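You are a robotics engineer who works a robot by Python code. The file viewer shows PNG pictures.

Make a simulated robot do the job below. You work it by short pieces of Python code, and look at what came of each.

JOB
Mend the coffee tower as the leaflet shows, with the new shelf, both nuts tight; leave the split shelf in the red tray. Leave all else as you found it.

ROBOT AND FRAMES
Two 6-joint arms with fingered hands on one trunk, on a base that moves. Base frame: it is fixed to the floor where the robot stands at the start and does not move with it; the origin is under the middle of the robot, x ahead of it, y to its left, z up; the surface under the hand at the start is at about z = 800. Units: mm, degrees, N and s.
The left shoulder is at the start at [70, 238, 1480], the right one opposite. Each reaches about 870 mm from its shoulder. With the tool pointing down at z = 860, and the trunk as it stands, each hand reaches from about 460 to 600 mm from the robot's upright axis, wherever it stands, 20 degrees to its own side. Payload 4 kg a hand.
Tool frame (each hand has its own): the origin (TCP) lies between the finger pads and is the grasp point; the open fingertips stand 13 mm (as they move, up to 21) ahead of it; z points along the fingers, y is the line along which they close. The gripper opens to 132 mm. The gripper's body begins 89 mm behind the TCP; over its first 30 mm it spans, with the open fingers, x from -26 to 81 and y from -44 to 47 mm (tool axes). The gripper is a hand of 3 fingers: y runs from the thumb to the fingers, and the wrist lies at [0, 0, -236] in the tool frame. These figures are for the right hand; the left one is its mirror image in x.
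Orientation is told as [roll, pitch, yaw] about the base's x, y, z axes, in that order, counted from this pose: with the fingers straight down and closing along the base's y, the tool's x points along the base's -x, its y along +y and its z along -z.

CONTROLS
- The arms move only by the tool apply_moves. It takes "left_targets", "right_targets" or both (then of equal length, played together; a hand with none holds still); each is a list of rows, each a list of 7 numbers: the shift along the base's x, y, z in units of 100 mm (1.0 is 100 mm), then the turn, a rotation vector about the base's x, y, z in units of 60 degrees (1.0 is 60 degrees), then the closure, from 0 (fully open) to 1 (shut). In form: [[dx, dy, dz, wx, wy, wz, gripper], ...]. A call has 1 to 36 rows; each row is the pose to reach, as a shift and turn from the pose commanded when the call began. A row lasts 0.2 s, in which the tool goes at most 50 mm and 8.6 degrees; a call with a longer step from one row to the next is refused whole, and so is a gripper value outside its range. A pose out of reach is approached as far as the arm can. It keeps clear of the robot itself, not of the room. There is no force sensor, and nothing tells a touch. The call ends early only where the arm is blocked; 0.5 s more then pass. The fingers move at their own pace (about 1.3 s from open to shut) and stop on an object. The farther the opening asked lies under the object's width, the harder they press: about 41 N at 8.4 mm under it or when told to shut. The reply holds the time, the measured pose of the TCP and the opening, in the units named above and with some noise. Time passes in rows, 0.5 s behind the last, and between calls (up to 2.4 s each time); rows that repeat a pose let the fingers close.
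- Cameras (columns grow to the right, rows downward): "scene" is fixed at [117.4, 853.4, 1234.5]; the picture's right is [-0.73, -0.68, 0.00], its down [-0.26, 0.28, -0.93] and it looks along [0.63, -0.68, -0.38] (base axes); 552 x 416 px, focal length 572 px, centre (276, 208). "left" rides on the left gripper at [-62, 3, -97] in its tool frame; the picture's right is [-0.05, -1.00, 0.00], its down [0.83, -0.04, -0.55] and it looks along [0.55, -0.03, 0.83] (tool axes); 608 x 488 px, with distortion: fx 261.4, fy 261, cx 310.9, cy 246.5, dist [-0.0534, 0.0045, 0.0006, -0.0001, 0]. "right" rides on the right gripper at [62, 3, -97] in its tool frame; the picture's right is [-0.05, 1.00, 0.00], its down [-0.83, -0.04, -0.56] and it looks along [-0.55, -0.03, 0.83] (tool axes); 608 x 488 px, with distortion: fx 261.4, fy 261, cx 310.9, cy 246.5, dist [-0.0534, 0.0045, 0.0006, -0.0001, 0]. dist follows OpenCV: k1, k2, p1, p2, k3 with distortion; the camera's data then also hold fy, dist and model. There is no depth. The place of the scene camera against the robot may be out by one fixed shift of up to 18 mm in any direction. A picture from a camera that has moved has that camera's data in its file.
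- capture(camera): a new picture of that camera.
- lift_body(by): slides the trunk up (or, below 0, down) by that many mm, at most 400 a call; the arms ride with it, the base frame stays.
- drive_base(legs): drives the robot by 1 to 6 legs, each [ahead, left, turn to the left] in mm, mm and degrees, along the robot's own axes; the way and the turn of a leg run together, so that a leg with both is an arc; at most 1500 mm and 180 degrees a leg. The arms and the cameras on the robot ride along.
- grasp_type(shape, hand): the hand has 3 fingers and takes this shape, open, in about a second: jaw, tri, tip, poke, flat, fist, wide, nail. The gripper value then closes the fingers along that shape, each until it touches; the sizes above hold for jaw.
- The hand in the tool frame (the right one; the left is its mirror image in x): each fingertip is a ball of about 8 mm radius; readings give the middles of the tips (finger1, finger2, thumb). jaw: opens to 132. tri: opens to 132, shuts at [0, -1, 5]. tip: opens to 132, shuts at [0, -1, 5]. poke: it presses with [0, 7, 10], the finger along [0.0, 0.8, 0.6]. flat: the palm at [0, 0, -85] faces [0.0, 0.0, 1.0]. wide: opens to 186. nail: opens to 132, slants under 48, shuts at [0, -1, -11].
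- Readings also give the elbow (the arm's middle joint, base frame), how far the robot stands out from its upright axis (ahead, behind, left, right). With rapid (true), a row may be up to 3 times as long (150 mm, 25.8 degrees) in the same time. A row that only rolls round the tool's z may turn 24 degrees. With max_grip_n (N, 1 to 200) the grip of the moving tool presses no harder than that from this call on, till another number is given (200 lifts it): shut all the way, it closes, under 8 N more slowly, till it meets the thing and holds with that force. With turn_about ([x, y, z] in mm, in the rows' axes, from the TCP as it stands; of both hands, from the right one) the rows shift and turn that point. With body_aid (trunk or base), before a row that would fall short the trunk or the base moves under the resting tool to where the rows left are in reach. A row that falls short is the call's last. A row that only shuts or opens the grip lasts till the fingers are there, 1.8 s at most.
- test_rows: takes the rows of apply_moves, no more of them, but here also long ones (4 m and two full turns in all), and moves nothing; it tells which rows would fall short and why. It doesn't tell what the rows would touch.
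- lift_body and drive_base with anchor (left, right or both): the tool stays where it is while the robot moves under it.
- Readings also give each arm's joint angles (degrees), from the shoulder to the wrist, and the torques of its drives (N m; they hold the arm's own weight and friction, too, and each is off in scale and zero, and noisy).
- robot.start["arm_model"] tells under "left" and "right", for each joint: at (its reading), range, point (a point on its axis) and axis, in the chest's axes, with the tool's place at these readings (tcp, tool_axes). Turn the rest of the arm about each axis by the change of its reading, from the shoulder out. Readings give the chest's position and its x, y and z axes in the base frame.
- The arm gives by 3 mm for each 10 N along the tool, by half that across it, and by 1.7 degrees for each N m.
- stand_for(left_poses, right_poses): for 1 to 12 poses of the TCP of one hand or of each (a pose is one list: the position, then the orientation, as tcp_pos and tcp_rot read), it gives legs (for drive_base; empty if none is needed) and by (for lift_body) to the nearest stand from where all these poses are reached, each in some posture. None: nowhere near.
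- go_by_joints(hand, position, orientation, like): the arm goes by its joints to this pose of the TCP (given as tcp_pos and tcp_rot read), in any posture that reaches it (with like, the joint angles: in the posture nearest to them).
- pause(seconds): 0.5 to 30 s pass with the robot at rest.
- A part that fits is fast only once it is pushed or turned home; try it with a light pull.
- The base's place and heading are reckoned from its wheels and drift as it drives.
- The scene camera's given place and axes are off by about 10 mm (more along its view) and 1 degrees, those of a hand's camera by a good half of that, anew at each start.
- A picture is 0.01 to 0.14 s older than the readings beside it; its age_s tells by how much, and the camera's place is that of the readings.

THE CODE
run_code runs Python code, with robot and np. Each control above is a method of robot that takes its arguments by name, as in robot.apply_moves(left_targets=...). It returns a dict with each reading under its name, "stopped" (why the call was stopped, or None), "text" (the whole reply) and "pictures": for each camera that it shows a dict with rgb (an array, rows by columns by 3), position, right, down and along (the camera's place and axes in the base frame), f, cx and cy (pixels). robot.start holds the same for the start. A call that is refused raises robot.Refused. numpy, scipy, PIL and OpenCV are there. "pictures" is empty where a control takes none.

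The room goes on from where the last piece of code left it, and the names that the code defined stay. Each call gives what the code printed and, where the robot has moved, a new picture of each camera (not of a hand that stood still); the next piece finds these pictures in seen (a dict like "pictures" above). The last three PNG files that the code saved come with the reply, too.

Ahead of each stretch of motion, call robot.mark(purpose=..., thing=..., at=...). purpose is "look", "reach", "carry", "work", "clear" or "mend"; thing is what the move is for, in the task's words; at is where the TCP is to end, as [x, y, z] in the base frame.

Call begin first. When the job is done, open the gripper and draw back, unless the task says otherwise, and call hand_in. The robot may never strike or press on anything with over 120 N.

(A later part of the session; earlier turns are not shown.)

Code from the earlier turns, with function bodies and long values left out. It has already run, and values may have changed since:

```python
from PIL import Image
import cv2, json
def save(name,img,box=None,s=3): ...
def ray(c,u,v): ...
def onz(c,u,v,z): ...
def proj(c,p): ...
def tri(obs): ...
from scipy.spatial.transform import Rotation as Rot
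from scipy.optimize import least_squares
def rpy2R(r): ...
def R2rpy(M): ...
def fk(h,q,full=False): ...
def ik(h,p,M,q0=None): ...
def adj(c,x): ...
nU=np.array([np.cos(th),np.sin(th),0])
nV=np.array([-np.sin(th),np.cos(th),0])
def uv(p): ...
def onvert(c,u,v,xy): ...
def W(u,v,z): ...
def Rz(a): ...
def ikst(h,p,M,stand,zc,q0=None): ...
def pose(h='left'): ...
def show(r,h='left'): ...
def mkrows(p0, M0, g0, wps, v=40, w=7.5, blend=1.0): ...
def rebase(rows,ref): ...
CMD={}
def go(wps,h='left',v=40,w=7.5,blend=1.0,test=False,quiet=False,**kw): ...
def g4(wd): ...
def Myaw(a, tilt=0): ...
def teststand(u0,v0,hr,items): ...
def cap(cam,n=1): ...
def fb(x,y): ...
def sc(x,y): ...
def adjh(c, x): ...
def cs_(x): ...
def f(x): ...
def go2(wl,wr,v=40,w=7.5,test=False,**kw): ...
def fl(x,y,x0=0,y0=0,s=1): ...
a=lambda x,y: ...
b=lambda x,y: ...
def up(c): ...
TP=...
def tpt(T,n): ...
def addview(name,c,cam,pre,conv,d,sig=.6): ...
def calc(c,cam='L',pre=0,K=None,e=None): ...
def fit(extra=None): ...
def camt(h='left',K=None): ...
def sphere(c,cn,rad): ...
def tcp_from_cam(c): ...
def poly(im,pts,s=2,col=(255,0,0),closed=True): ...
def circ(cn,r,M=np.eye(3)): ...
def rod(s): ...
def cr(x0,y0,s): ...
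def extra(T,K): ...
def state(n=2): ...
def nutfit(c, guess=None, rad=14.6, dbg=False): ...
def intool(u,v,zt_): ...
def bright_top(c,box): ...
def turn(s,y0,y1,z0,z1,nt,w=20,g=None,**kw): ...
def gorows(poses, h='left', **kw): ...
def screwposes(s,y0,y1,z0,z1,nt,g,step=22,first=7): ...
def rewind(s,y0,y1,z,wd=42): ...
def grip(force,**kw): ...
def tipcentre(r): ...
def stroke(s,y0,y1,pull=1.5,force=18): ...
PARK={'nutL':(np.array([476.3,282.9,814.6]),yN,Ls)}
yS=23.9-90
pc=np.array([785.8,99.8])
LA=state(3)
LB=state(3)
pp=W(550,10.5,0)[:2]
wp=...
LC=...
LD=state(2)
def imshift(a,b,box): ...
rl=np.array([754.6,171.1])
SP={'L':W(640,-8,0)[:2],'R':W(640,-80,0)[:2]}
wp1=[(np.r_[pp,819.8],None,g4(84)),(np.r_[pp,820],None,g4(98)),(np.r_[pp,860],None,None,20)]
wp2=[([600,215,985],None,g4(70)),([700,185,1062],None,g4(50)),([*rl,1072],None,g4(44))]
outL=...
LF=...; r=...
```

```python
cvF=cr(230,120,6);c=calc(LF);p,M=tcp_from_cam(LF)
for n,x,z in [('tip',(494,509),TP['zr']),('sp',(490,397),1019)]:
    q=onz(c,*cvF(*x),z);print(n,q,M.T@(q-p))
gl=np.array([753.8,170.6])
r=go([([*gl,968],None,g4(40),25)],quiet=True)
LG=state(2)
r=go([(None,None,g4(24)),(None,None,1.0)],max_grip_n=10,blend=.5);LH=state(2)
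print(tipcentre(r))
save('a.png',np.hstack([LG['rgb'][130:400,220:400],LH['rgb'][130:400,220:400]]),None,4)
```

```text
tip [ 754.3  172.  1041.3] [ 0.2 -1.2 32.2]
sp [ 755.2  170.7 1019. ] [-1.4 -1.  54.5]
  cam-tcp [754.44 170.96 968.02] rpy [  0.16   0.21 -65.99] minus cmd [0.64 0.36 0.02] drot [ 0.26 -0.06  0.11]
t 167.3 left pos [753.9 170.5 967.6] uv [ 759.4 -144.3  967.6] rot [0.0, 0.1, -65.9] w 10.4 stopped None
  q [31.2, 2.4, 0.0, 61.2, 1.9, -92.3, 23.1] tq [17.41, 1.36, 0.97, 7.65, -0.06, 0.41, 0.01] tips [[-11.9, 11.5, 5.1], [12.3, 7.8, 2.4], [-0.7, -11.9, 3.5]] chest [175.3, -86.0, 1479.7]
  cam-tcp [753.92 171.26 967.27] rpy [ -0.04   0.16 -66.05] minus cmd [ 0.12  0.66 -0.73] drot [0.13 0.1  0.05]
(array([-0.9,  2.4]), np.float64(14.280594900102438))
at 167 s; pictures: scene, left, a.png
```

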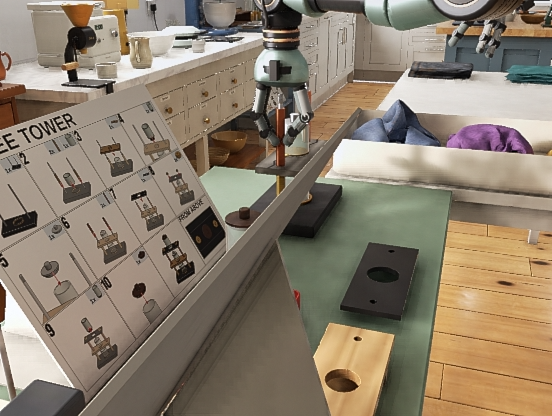

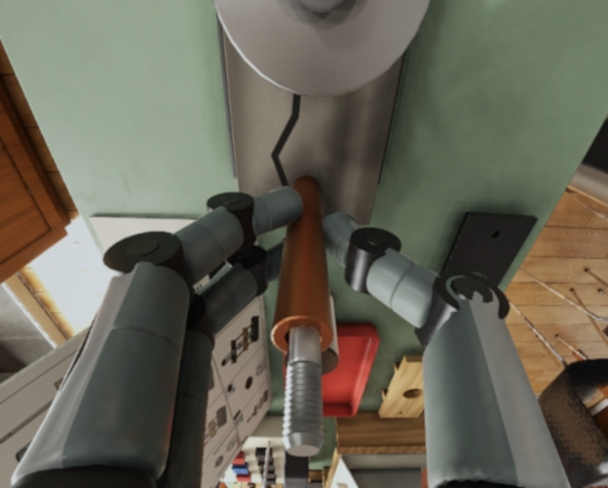

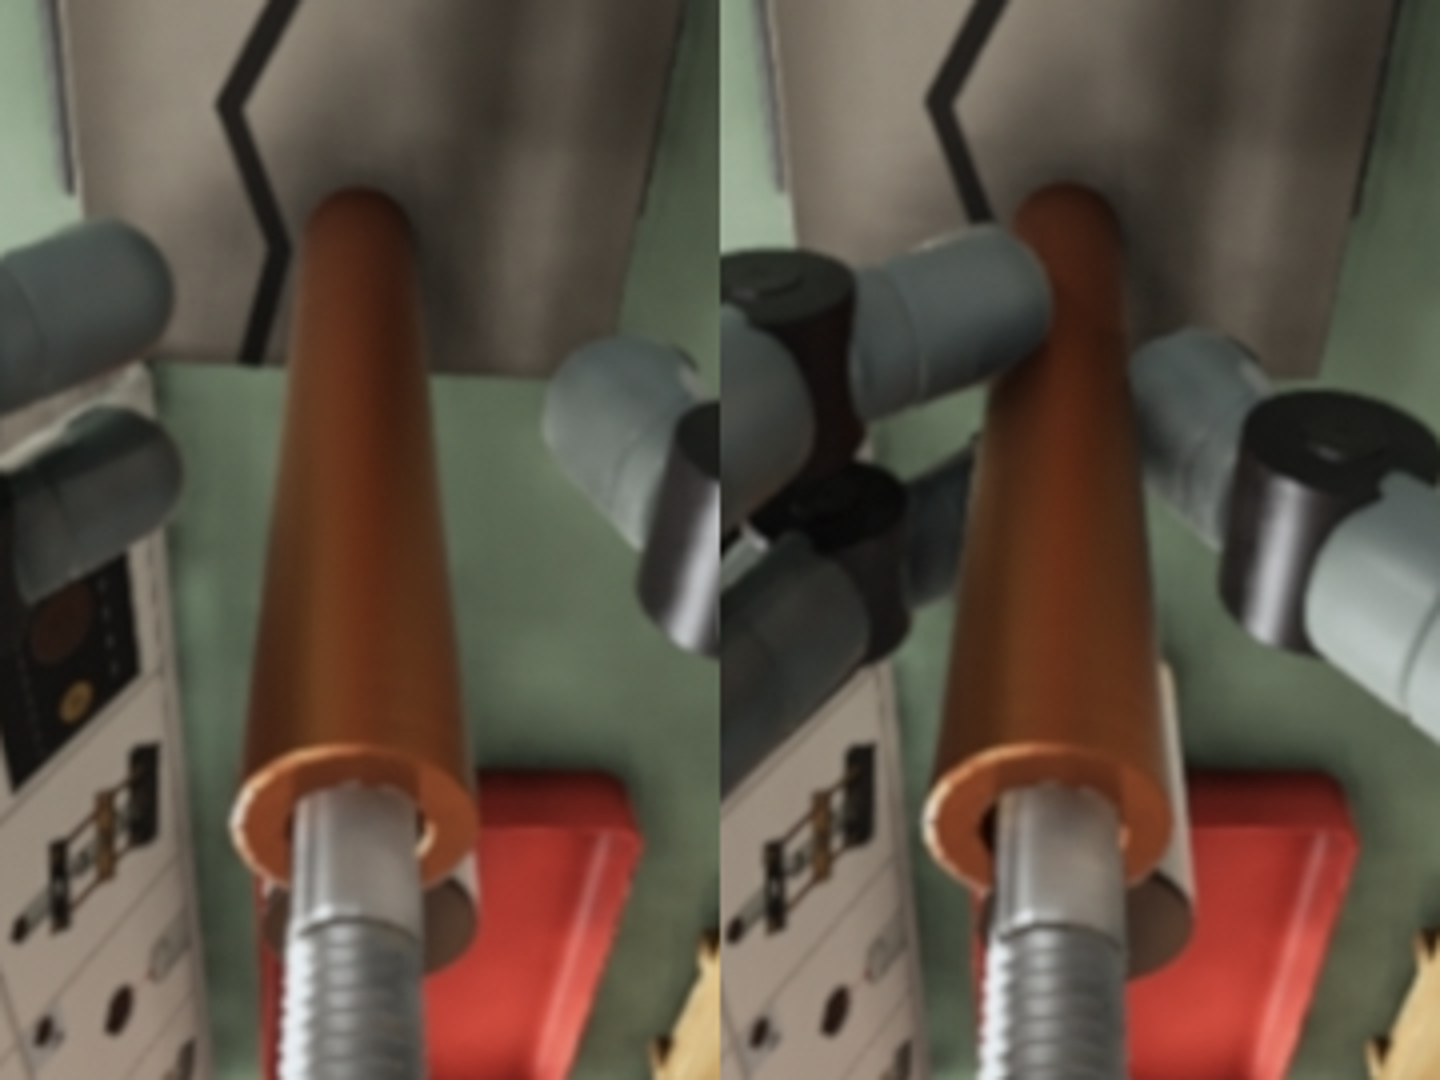

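```python
robot.mark(purpose='carry',thing='left copper spacer',at=[*SP['L'],853])
r=go([([*(gl+[.2,.3]),1098],None,None,18)]);LI=state(3);SI=cap('scene',4);RI=cap('right',4)
print(tipcentre(r))
save('a.png',np.hstack([LH['rgb'][130:400,220:400],LI['rgb'][130:400,220:400]]),None,4)
save('b.png',SI['rgb'],(245,0,335,130),8)
save('c.png',up(RI),(130,60,230,190),8)
```

```text
t 169.7 left pos [ 754.9  171.1 1097.8] uv [ 760.5 -144.1 1097.8] rot [0.2, 0.1, -65.9] w 8.5 stopped None
  q [34.8, 2.9, 0.0, 79.2, 2.5, -113.8, 23.6] tq [16.94, 1.75, 1.01, 6.51, 0.13, -0.07, -0.04] tips [[-11.8, 12.3, 5.1], [11.9, 8.0, 4.8], [0.2, -10.6, 3.0]] chest [175.7, -85.8, 1479.7]
  cam-tcp [ 754.31  172.   1097.13] rpy [  0.18   0.22 -66.04] minus cmd [ 0.31  1.1  -0.87] drot [ 0.27 -0.07  0.06]
(array([-1.2,  3.3]), np.float64(13.931006831120856))
at 170 s; pictures: scene, left, a.png, b.png, c.png
```

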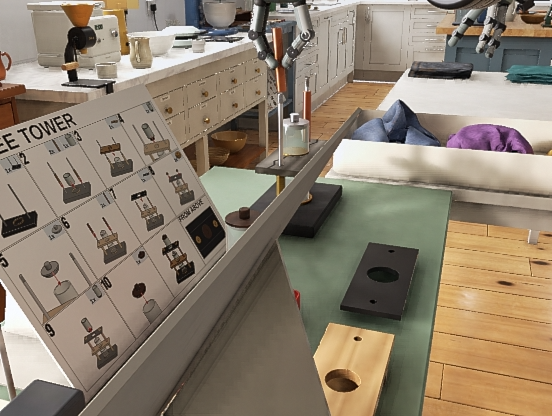

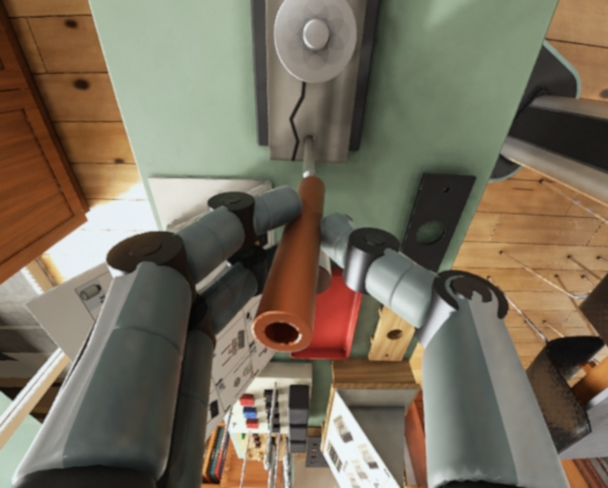

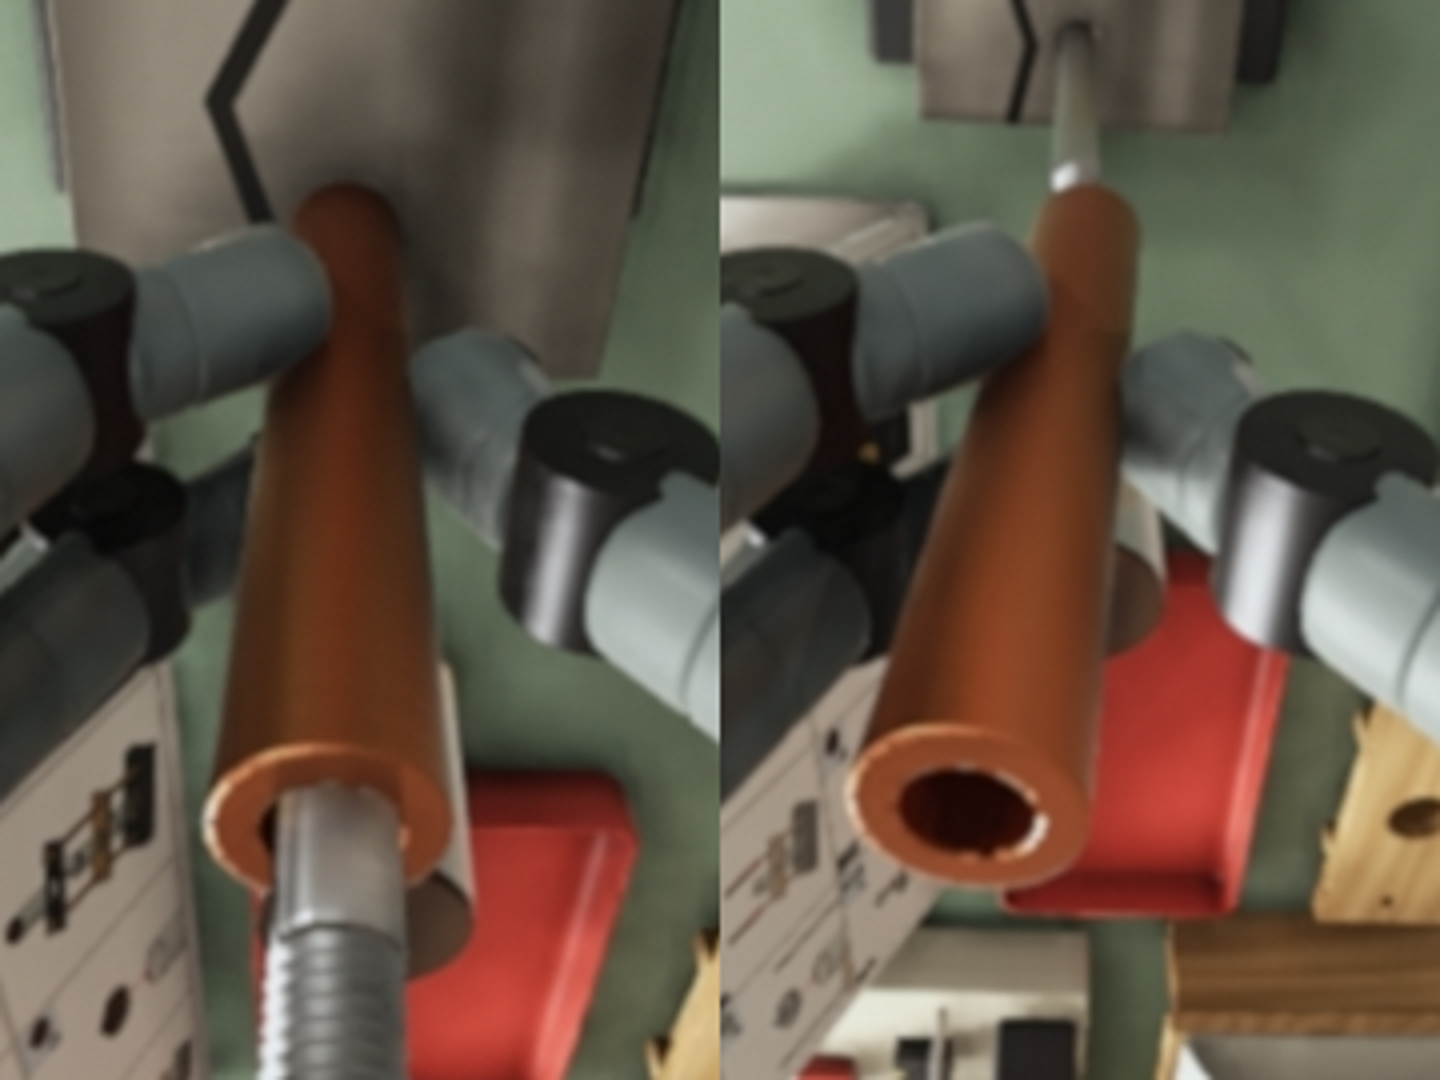

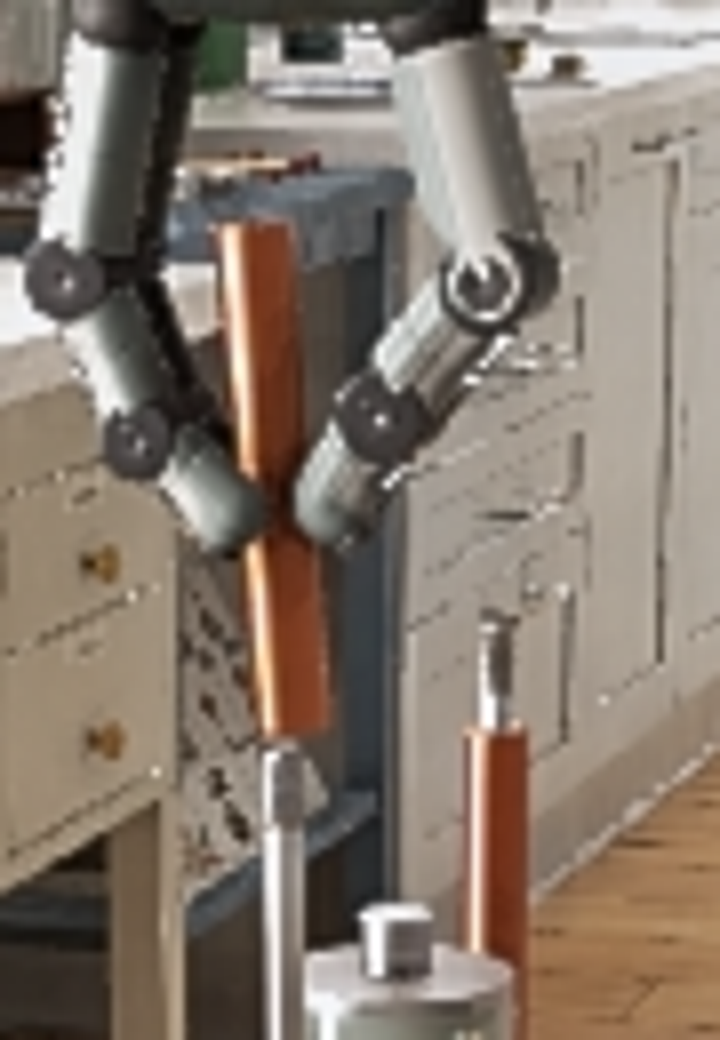

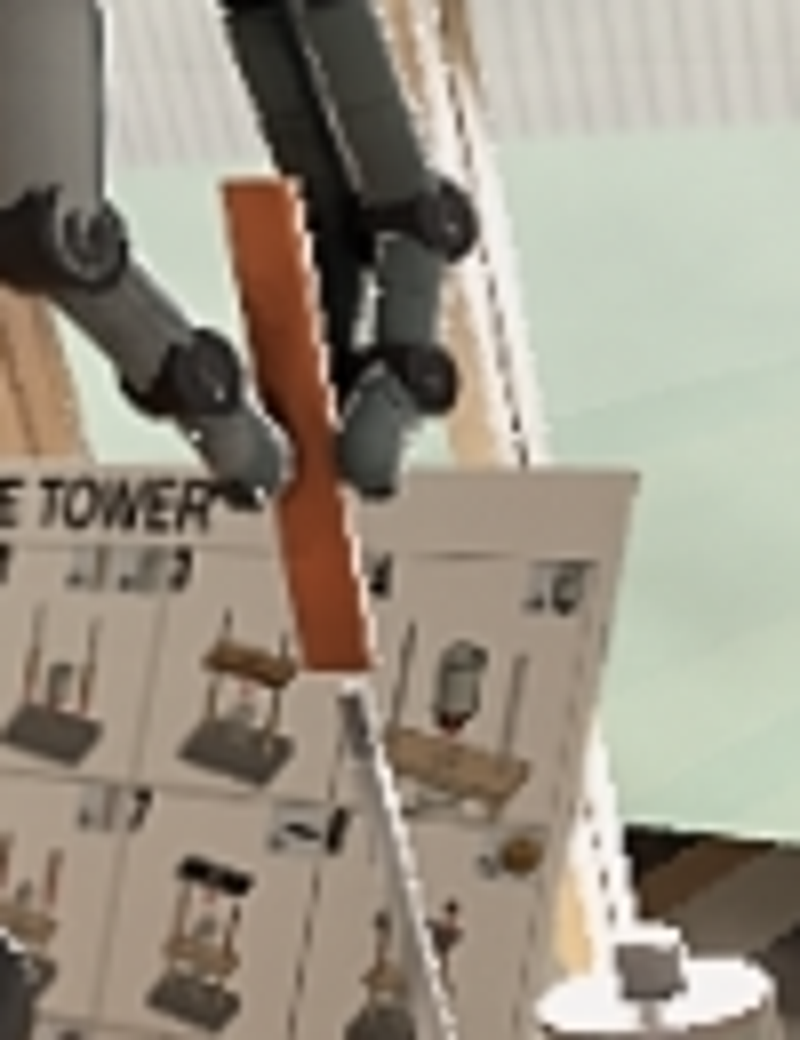

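```python
from scipy.ndimage import map_coordinates, gaussian_filter
def tool_cam(c):
    # left camera (calibrated) in the tool frame
    return camt()
def copper(c):
    im=gaussian_filter(c['rgb'].astype(float),(0.5,0.5,0));return im
def tube_pts(cam,b,d,Lh,R_,nside=26):
    d=d/np.linalg.norm(d);e=cam['position']-b;e=e-d*(e@d);D=np.linalg.norm(e);e/=D;f=np.cross(d,e)
    a=np.arccos(R_/D);P_=[];N_=[]
    for sg in(1,-1):
        n=np.cos(a)*e+sg*np.sin(a)*f
        for t in np.linspace(.04,.96,nside): P_.append(b+d*Lh*t+R_*n);N_.append(n)
    for t in np.linspace(-a*.8,a*.8,11):
        n=np.cos(t)*e+np.sin(t)*f;P_.append(b+R_*n);N_.append(n)
    for t in np.linspace(a*1.1,2*np.pi-a*1.1,15):
        n=np.cos(t)*e+np.sin(t)*f;P_.append(b+d*Lh+R_*n);N_.append(n)
    return np.array(P_),np.array(N_)
def find_edges(img,px,nn,rng):
    s=np.arange(-rng,rng+.01,.25);q=px[:,None,:]+s[None,:,None]*nn[:,None,:]
    v=np.stack([map_coordinates(img[...,k],[q[...,1],q[...,0]],order=1,mode='nearest') for k in range(3)],-1)
    cp=v[...,0]-v[...,1]
    g=-np.gradient(cp,axis=1)*4
    i=g.argmax(1);ok=(g.max(1)>2.5)&(i>0)&(i<len(s)-1)
    off=[]
    for j,k in enumerate(i):
        lo,hi=max(0,k-6),min(len(s),k+7);w=np.clip(g[j,lo:hi]-.4*g[j,k],0,None);off.append((w*s[lo:hi]).sum()/max(w.sum(),1e-6))
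    return px+np.array(off)[:,None]*nn,ok
def fit_tube(c,b0,d0,R_=7.75,Lh=103,free=(),show_=None,zprior=None):
    cam=camt();img=copper(c);x=np.r_[b0,d0[0]/-d0[2],d0[1]/-d0[2],R_,Lh]
    def geo(x): return tube_pts(cam,x[:3],np.array([x[3],x[4],-1.]),x[6],x[5])
    for rng in(7,4,2.5,2):
        P_,N_=geo(x);px=proj(cam,P_);nn=proj(cam,P_+N_*.3)-px
        # true image normal for the sides
        d=np.array([x[3],x[4],-1.]);tt=proj(cam,P_+d*.3)-px;tt/=np.linalg.norm(tt,axis=1)[:,None]
        nn[:52]-=tt[:52]*(nn[:52]*tt[:52]).sum(1)[:,None];nn/=np.linalg.norm(nn,axis=1)[:,None]
        E,ok=find_edges(img,px,nn,rng);x0=x.copy()
        def f(y):
            r=((proj(cam,geo(y)[0])-E)*nn).sum(1)[ok]/.4
            pr=[(y[5]-R_)/(1 if 'R' in free else .01),(y[6]-Lh)/(3 if 'L' in free else .05),(y[2]-b0[2])/(zprior or 3)]
            if 'V' in free: pr+=[y[3]/.004,y[4]/.004]
            return np.r_[r,pr]
        r=least_squares(f,x,loss='cauchy');x=r.x
    res=f(x)[:ok.sum()]*.4
    with np.printoptions(precision=2): print('bottom',x[:3],'lean deg (top toward x,y)',np.degrees(x[3:5]),'R,L',x[5:],'inl',(abs(res)<.7).sum(),'/',len(ok))
    if show_:
        im=cv2.resize(c['rgb'],None,fx=4,fy=4,interpolation=cv2.INTER_CUBIC)
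        for q in proj(cam,geo(x)[0]): cv2.circle(im,tuple(((q+.5)*4-.5).round().astype(int).tolist()),2,(0,255,255),-1)
        Image.fromarray(im[400:1500,880:1600]).save(show_)
    d=np.array([x[3],x[4],-1.]);return x[:3],d/np.linalg.norm(d),x[5],x[6]
tG=fit_tube(LG,[0,-.5,52],[0,0,-1],free='RLV',show_='a.png',zprior=1)
tH=fit_tube(LH,[0,0,51.5],[0,0,-1],tG[2],tG[3],zprior=2)
tI=fit_tube(LI,[0,-2,51.5],[0,.08,-1],tG[2],tG[3],show_='b.png',zprior=2)
```

```text
bottom [-0.19  0.45 52.03] lean deg (top toward x,y) [-0.1   0.06] R,L [  7.74 102.57] inl 61 / 78
bottom [-0.44  2.25 51.94] lean deg (top toward x,y) [-0.28  0.05] R,L [  7.74 102.57] inl 52 / 78
bottom [-0.04 -1.11 53.91] lean deg (top toward x,y) [0.3  5.24] R,L [  7.74 102.57] inl 50 / 78
at 170 s; pictures: a.png, b.png
```

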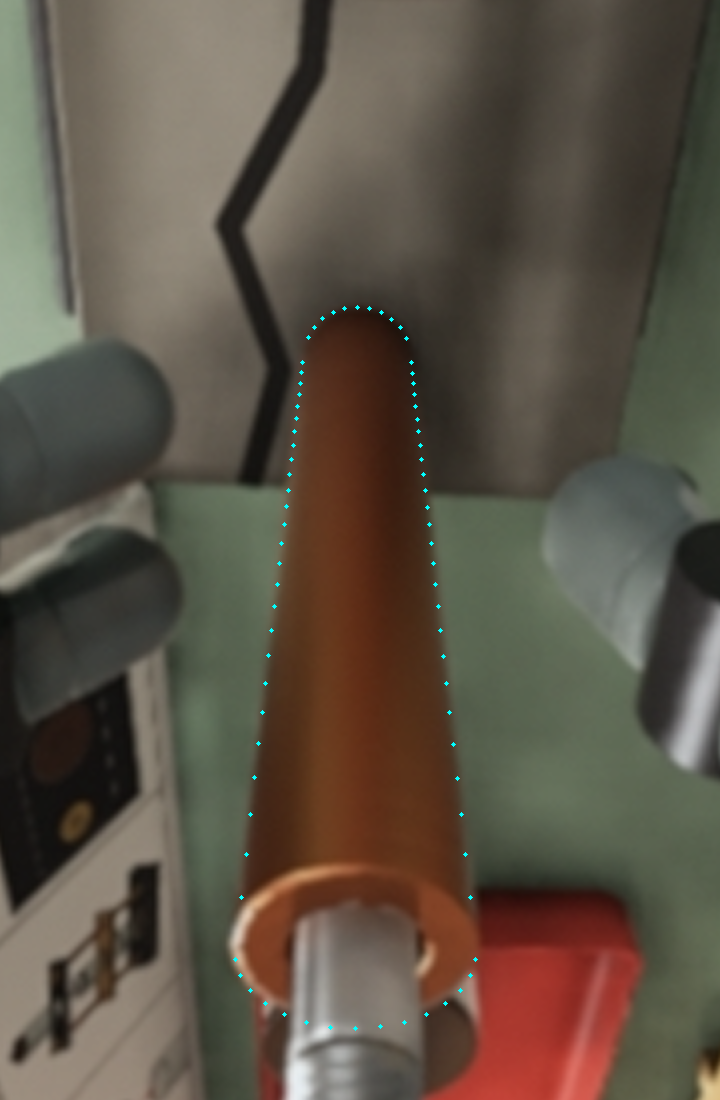

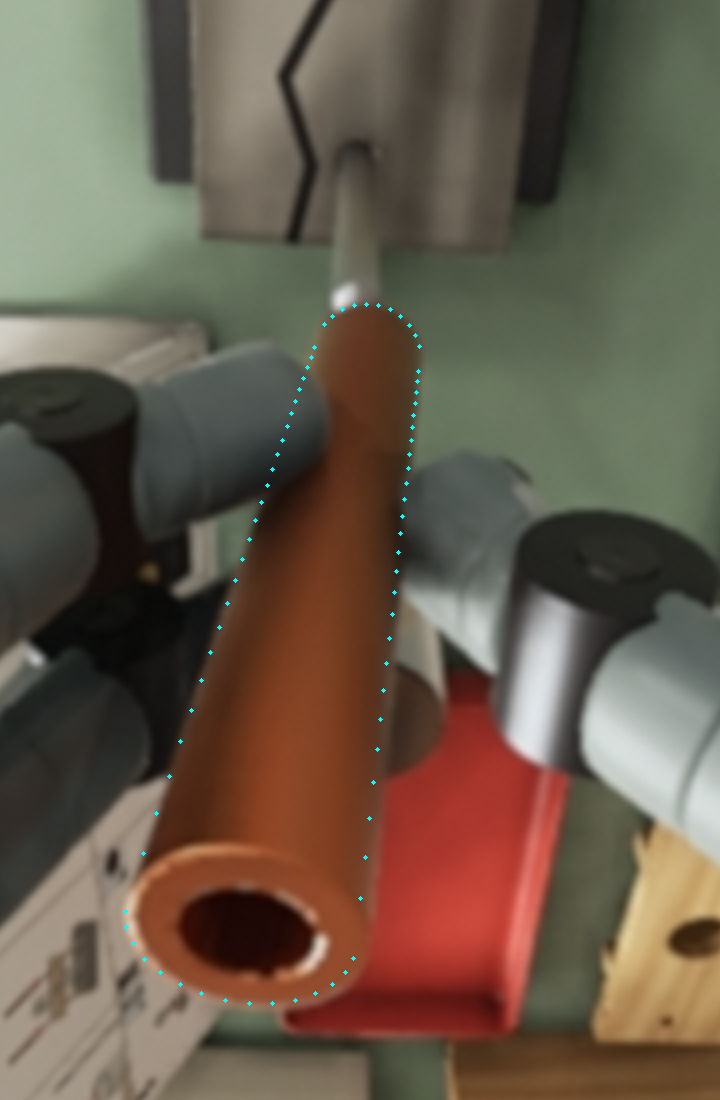

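```python
def upright(t,yaw):
    M=Myaw(yaw);dw=M@t[1];ax=np.cross(dw,[0,0,1.]);s=np.linalg.norm(ax)
    return Rot.from_rotvec(ax/s*np.arcsin(s)).as_matrix()@M if s>1e-9 else M
def tubepose(t,B,yaw):
    M=upright(t,yaw);return np.array(B,float)-M@t[0],M
pe_,Me_=tubepose(tI,[*SP['L'],810],yS);print(pe_,R2rpy(Me_))
wp=[([*(gl+24*nV[:2]),1099],Me_,None,12),([715,215,1052],None,None),([640,235,975],None,None),(pe_+[0,0,30],None,None),(pe_,None,None,12)]
if go(wp,test=True):
    r=go(wp,v=35);LJ=state(3);SJ=cap('scene',4)
    tJ=fit_tube(LJ,tI[0],tI[1],tG[2],tG[3],show_='a.png',zprior=2)
    save('b.png',SJ['rgb'],(270,160,400,320),6)
```

```text
[586.7 246.1 863.8] [  5.2   0.3 -66.1]
14 every row is in reach
left fingertips at the last pose, as now bent (base frame): [[604.0, 240.0, 860.0], [590.0, 261.0, 861.0], [578.0, 242.0, 860.0]]
t 173.0 left pos [586.8 245.6 864.1] uv [636.1  -8.8 864.1] rot [5.5, 0.5, -66.1] w 8.2 stopped None
  q [-3.2, 13.1, 0.0, 86.4, 10.5, -78.5, 23.8] tq [8.63, 3.68, 1.0, 7.11, -0.05, 0.13, -0.03] tips [[-11.8, 12.3, 5.1], [11.9, 8.0, 4.8], [0.2, -10.6, 3.0]] chest [174.3, -86.1, 1478.8]
  cam-tcp [586.46 246.92 865.44] rpy [  5.39   0.64 -66.01] minus cmd [-0.27  0.82  1.66] drot [ 0.37 -0.01  0.07]
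bottom [-0.31  0.41 53.21] lean deg (top toward x,y) [-0.75  3.05] R,L [  7.74 102.57] inl 45 / 78
at 173 s; pictures: scene, left, a.png, b.png
```

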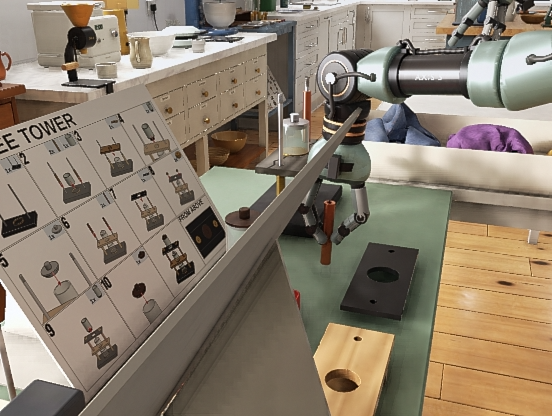

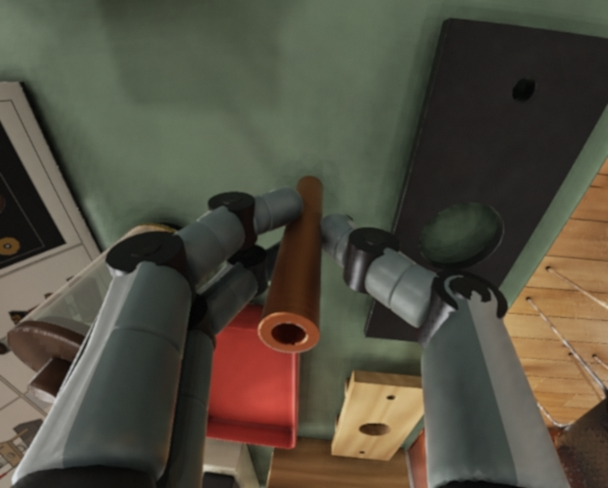

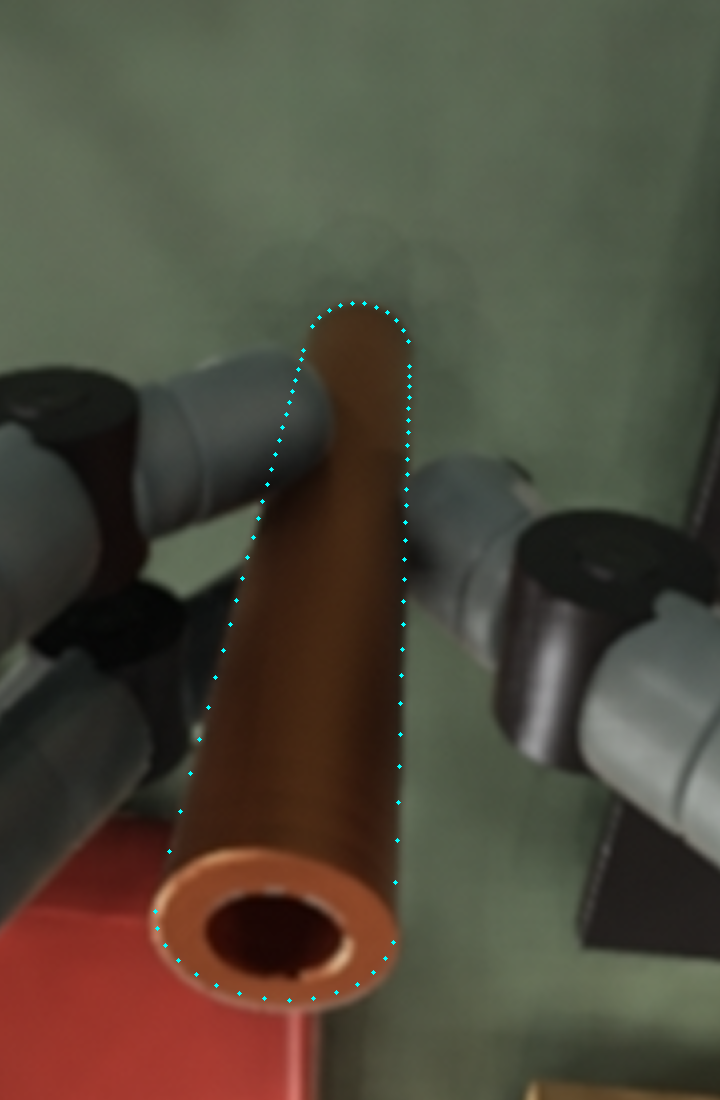

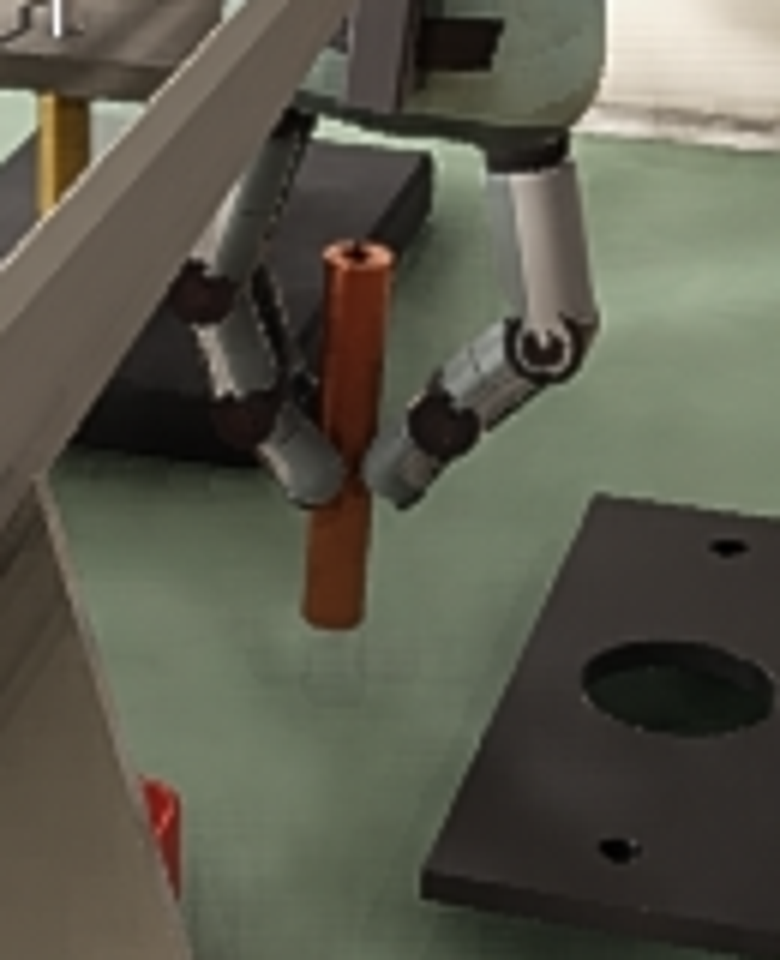

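```python
pe_,Me_=tubepose(tJ,[*SP['L'],799.5],yS);print(pe_,R2rpy(Me_))
r=go([(pe_+[0,0,4],Me_,None,5),(pe_,None,None,2.5)],blend=.5);LK=state(3);SK=cap('scene',4)
tK=fit_tube(LK,tJ[0],tJ[1],tG[2],tG[3],zprior=2)
def worldtube(c,t):
    p,M=tcp_from_cam(c);d=M@t[1];b=p+M@t[0]
    with np.printoptions(precision=2): print('  world bottom',b,'lean u,v',np.degrees([d@nU,d@nV]))
    return b,d
worldtube(LK,tK)
save('b.png',np.hstack([SJ['rgb'][180:290,290:380],SK['rgb'][180:290,290:380]]),None,7)
```

```text
[586.7 247.5 852.6] [  3.   -0.8 -66.1]
t 174.5 left pos [587.7 249.  851.2] uv [638.2  -6.  851.2] rot [3.2, -0.6, -65.9] w 8.2 stopped None
  q [-1.3, 13.9, 0.0, 81.9, 13.5, -77.6, 22.4] tq [8.46, 4.41, 0.82, 6.75, 0.17, 0.17, 0.01] tips [[-11.8, 12.3, 5.1], [11.9, 8.0, 4.8], [0.2, -10.6, 3.0]] chest [174.3, -86.1, 1478.8]
  cam-tcp [587.44 250.09 851.93] rpy [  3.18  -0.61 -66.07] minus cmd [ 0.7   2.62 -0.67] drot [ 0.19 -0.06  0.06]
bottom [-0.23  0.44 53.27] lean deg (top toward x,y) [-0.65  3.03] R,L [  7.74 102.57] inl 50 / 78
  world bottom [590.86 250.74 798.77] lean u,v [-0.15 -0.05]
at 174 s; pictures: scene, left, b.png
```

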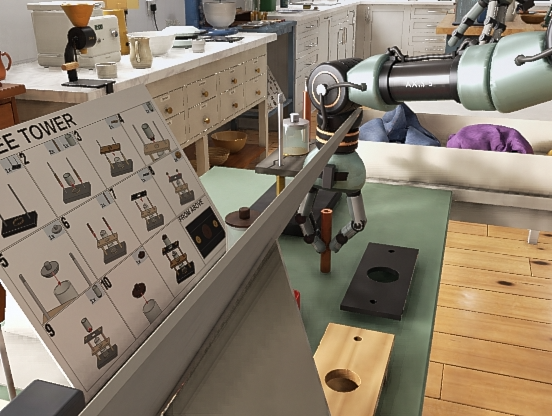

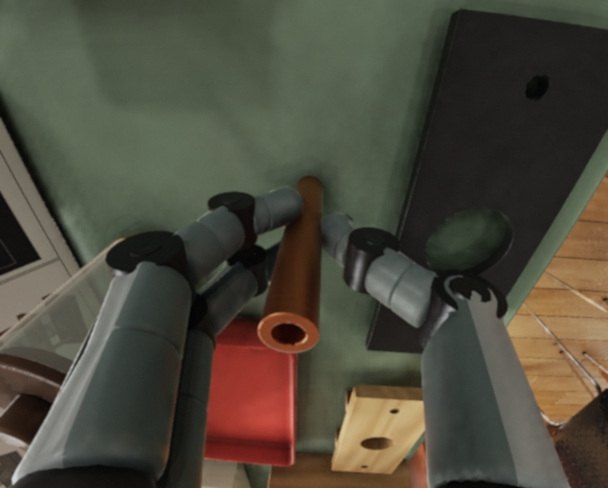

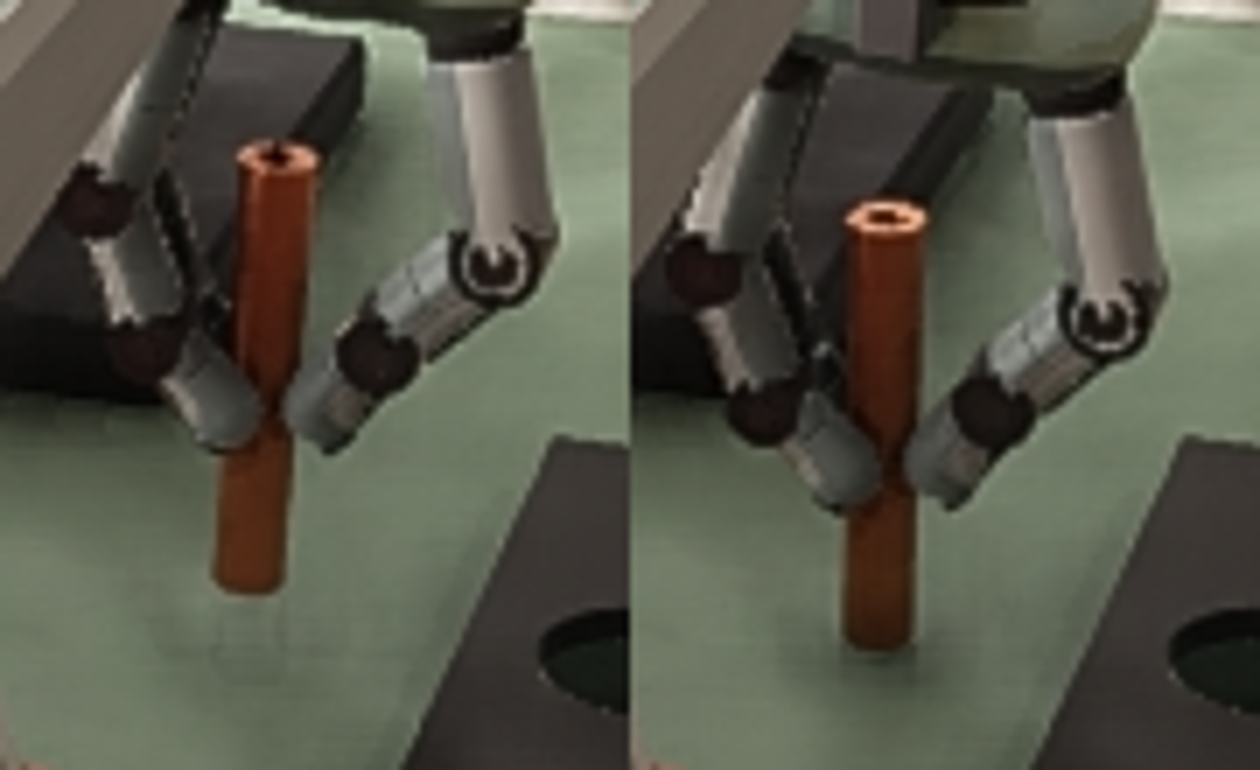

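```python
r=gorows([(pe_+[0,0,-2],Me_,1.0)]);show(r);LK2=state(3);SK2=cap('scene',4)
tK=fit_tube(LK2,tJ[0],tJ[1],tG[2],tG[3],zprior=2);worldtube(LK2,tK)
print(imshift(SK,SK2,(315,255,337,280)),imshift(SK,SK2,(315,203,337,222)),imshift(LK,LK2,(250,305,330,360)))
save('b.png',np.hstack([SK['rgb'][235:290,300:355],SK2['rgb'][235:290,300:355]]),None,10)
```

```text
t 174.9 left pos [587.4 247.5 851. ] uv [637.4  -7.3 851. ] rot [3.2, -0.6, -65.9] w 8.2 stopped None
  q [-1.3, 13.8, 0.0, 81.6, 13.3, -77.3, 22.4] tq [9.31, 3.97, 1.02, 6.64, 0.01, 0.12, -0.02] tips [[-11.8, 12.3, 5.1], [11.9, 8.0, 4.8], [0.2, -10.6, 3.0]] chest [174.3, -86.1, 1478.8]
  cam-tcp [585.94 249.38 850.55] rpy [  3.13  -0.49 -65.92] minus cmd [-0.8   1.91 -0.05] drot [0.27 0.03 0.2 ]
bottom [-0.28  0.41 53.07] lean deg (top toward x,y) [-0.79  3.06] R,L [  7.74 102.57] inl 53 / 78
  world bottom [589.26 250.05 797.58] lean u,v [-0.07 -0.3 ]
[0.1599999964237213, -0.019999999552965164] [0.17000000178813934, 0.8299999833106995] [-0.05000000074505806, 0.10999999940395355]
at 175 s; pictures: scene, b.png
```

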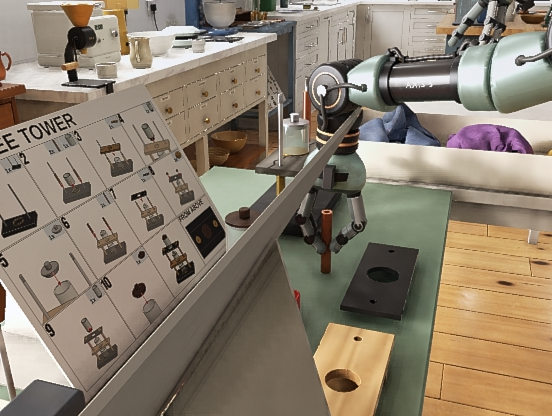

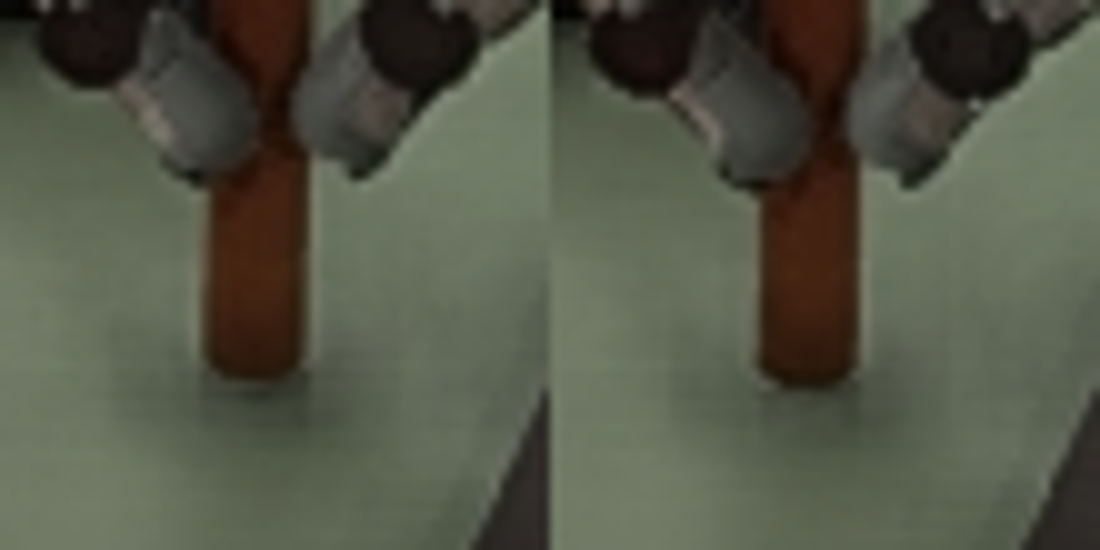

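```python
r=gorows([(pe_+[0,0,-3.6],Me_,1.0)]);show(r);LK3=state(3);SK3=cap('scene',4)
tK=fit_tube(LK3,tJ[0],tJ[1],tG[2],tG[3],zprior=2);worldtube(LK3,tK)
print(imshift(SK2,SK3,(315,203,337,222)),imshift(LK2,LK3,(250,305,330,360)))
save('b.png',np.hstack([SK2['rgb'][235:290,300:355],SK3['rgb'][235:290,300:355]]),None,10)
```

```text
t 175.6 left pos [588.  247.7 848.5] uv [638.   -7.3 848.5] rot [3.2, -0.9, -65.9] w 8.3 stopped None
  q [-1.3, 13.8, 0.0, 81.4, 13.3, -77.1, 22.3] tq [8.22, 3.93, 0.85, 5.81, 0.05, -0.08, 0.02] tips [[-11.6, 12.0, 4.2], [11.9, 8.0, 4.8], [0.2, -10.6, 3.0]] chest [174.1, -86.4, 1478.9]
  cam-tcp [587.66 248.31 849.66] rpy [  3.18  -0.58 -66.  ] minus cmd [0.92 0.84 0.66] drot [ 0.22 -0.05  0.12]
bottom [-0.32  0.69 52.62] lean deg (top toward x,y) [-0.87  2.75] R,L [  7.74 102.57] inl 55 / 78
  world bottom [591.3  249.01 797.16] lean u,v [-0.43 -0.3 ]
[0.23999999463558197, 0.8399999737739563] [0.8500000238418579, 1.0499999523162842]
at 176 s; pictures: scene, b.png
```

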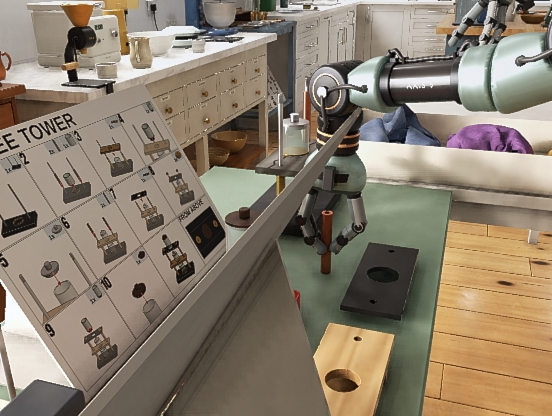

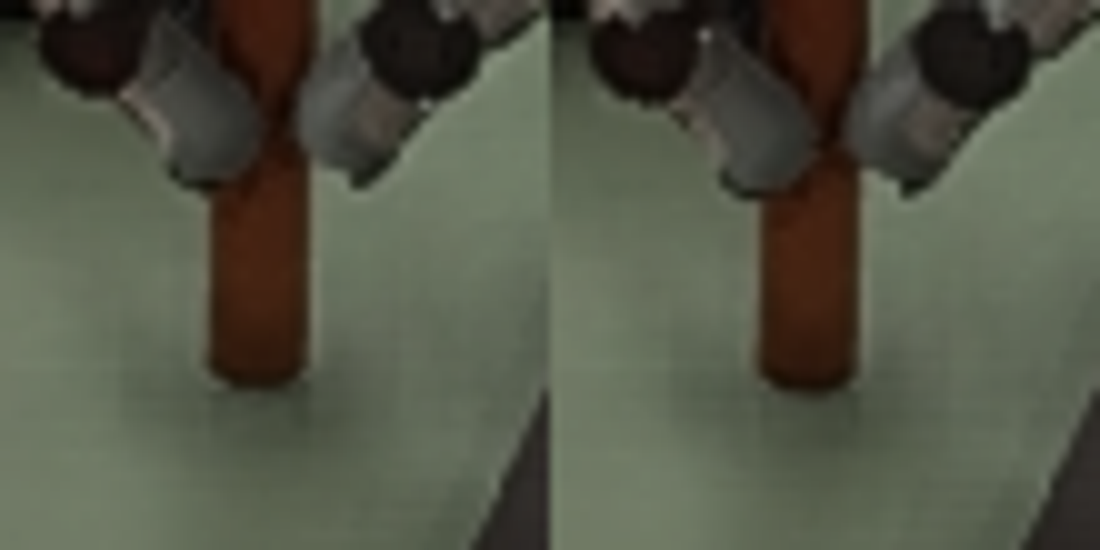

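```python
p0,M0=CMD['left']
robot.mark(purpose='clear',thing='left copper spacer',at=list(p0+[0,0,85]))
r=gorows([(p0+[0,0,.4],M0,g4(10)),(p0+[0,0,.6],M0,g4(16)),(p0+[0,0,.6],M0,g4(26)),(p0+[0,0,.6],M0,g4(42))]);LL=state(3)
tL=fit_tube(LL,tK[0],tK[1],tG[2],tG[3],zprior=2);bL,dL=worldtube(LL,tL)
PARK['spL']=(bL,CMD['left'],LL)
gr=np.array([817.2,27.9])
wp=[(p0+[0,0,85],Myaw(yS),None,25),([640,190,1010],None,None),([730,110,1072],None,None),([*gr,1074],None,g4(42))]
outR=[([*gr,992],None,None),([*gr,1124],None,None),([*(gr-22*nU[:2]),1124],None,None),([760,20,1090],None,None),([680,100,1020],None,None),([*SP['R'],940],None,None)]
if abs(dL[2])>.999 and go(wp+outR,test=True):
    robot.mark(purpose='reach',thing='right copper spacer',at=[*gr,992])
    r=go(wp);LM=state(3);SM=cap('scene',4)
    save('a.png',LM['rgb'],(230,120,400,290),6)
```

```text
cam-tcp [587.48 248.52 849.28] rpy [  3.14  -0.56 -66.  ] minus cmd [ 0.74  1.04 -0.32] drot [ 0.22 -0.01  0.12]
bottom [-0.5   0.84 52.49] lean deg (top toward x,y) [-1.31  3.  ] R,L [  7.74 102.57] inl 72 / 78
  world bottom [591.28 249.1  796.93] lean u,v [-0.13 -0.75]
29 left hand would fall short: row 22, 23, 24, 25, 26, 27 (row 22: the arm would meet the robot's body; short by 30.0 mm and 0.0 degrees; another posture of the arm reaches the last pose; with body_aid the robot looks for a place from which the rows are in reach)
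left fingertips at the last pose, as now bent (base frame): [[651.0, 183.0, 935.0], [641.0, 205.0, 935.0], [592.0, 170.0, 936.0]]
at 178 s; pictures: scene, left
```

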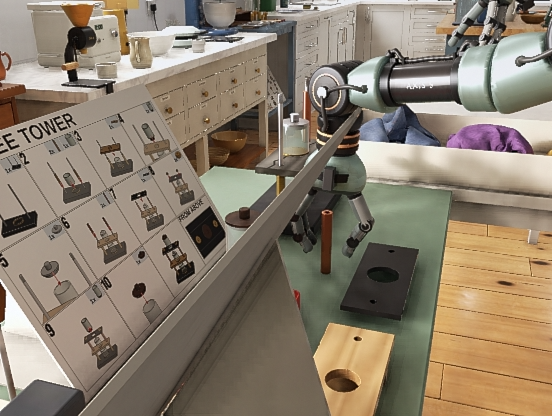

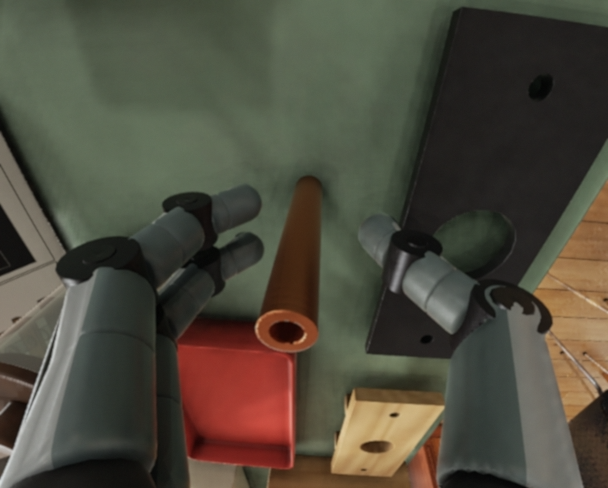

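```python
outR=[([*gr,992],None,None),([*gr,1124],None,None),([790,55,1124],None,None),([738,100,1088],None,None),([675,140,1015],None,None),([*SP['R'],940],None,None)]
if go(wp+outR,test=True):
    robot.mark(purpose='reach',thing='right copper spacer',at=[*gr,992])
    r=go(wp);LM=state(3);SM=cap('scene',4)
    save('a.png',LM['rgb'],(230,120,400,290),6)
```

```text
28 every row is in reach
left fingertips at the last pose, as now bent (base frame): [[651.0, 183.0, 935.0], [641.0, 205.0, 935.0], [592.0, 170.0, 936.0]]
t 181.1 left pos [ 818.7   27.8 1075. ] uv [ 761.9 -301.  1075. ] rot [0.2, 0.2, -66.1] w 41.9 stopped None
  q [50.5, -12.5, 0.0, 46.1, -8.1, -96.9, 33.0] tq [18.53, -2.73, 0.92, 6.66, 0.04, -0.06, -0.05] tips [[-12.0, 28.9, 5.0], [11.7, 28.9, 4.6], [0.2, -29.7, 3.2]] chest [175.7, -84.5, 1478.8]
  cam-tcp [ 818.86   28.29 1076.88] rpy [  0.15   0.17 -66.  ] minus cmd [1.66 0.39 2.88] drot [ 0.22 -0.07  0.1 ]
at 181 s; pictures: scene, left, a.png
```

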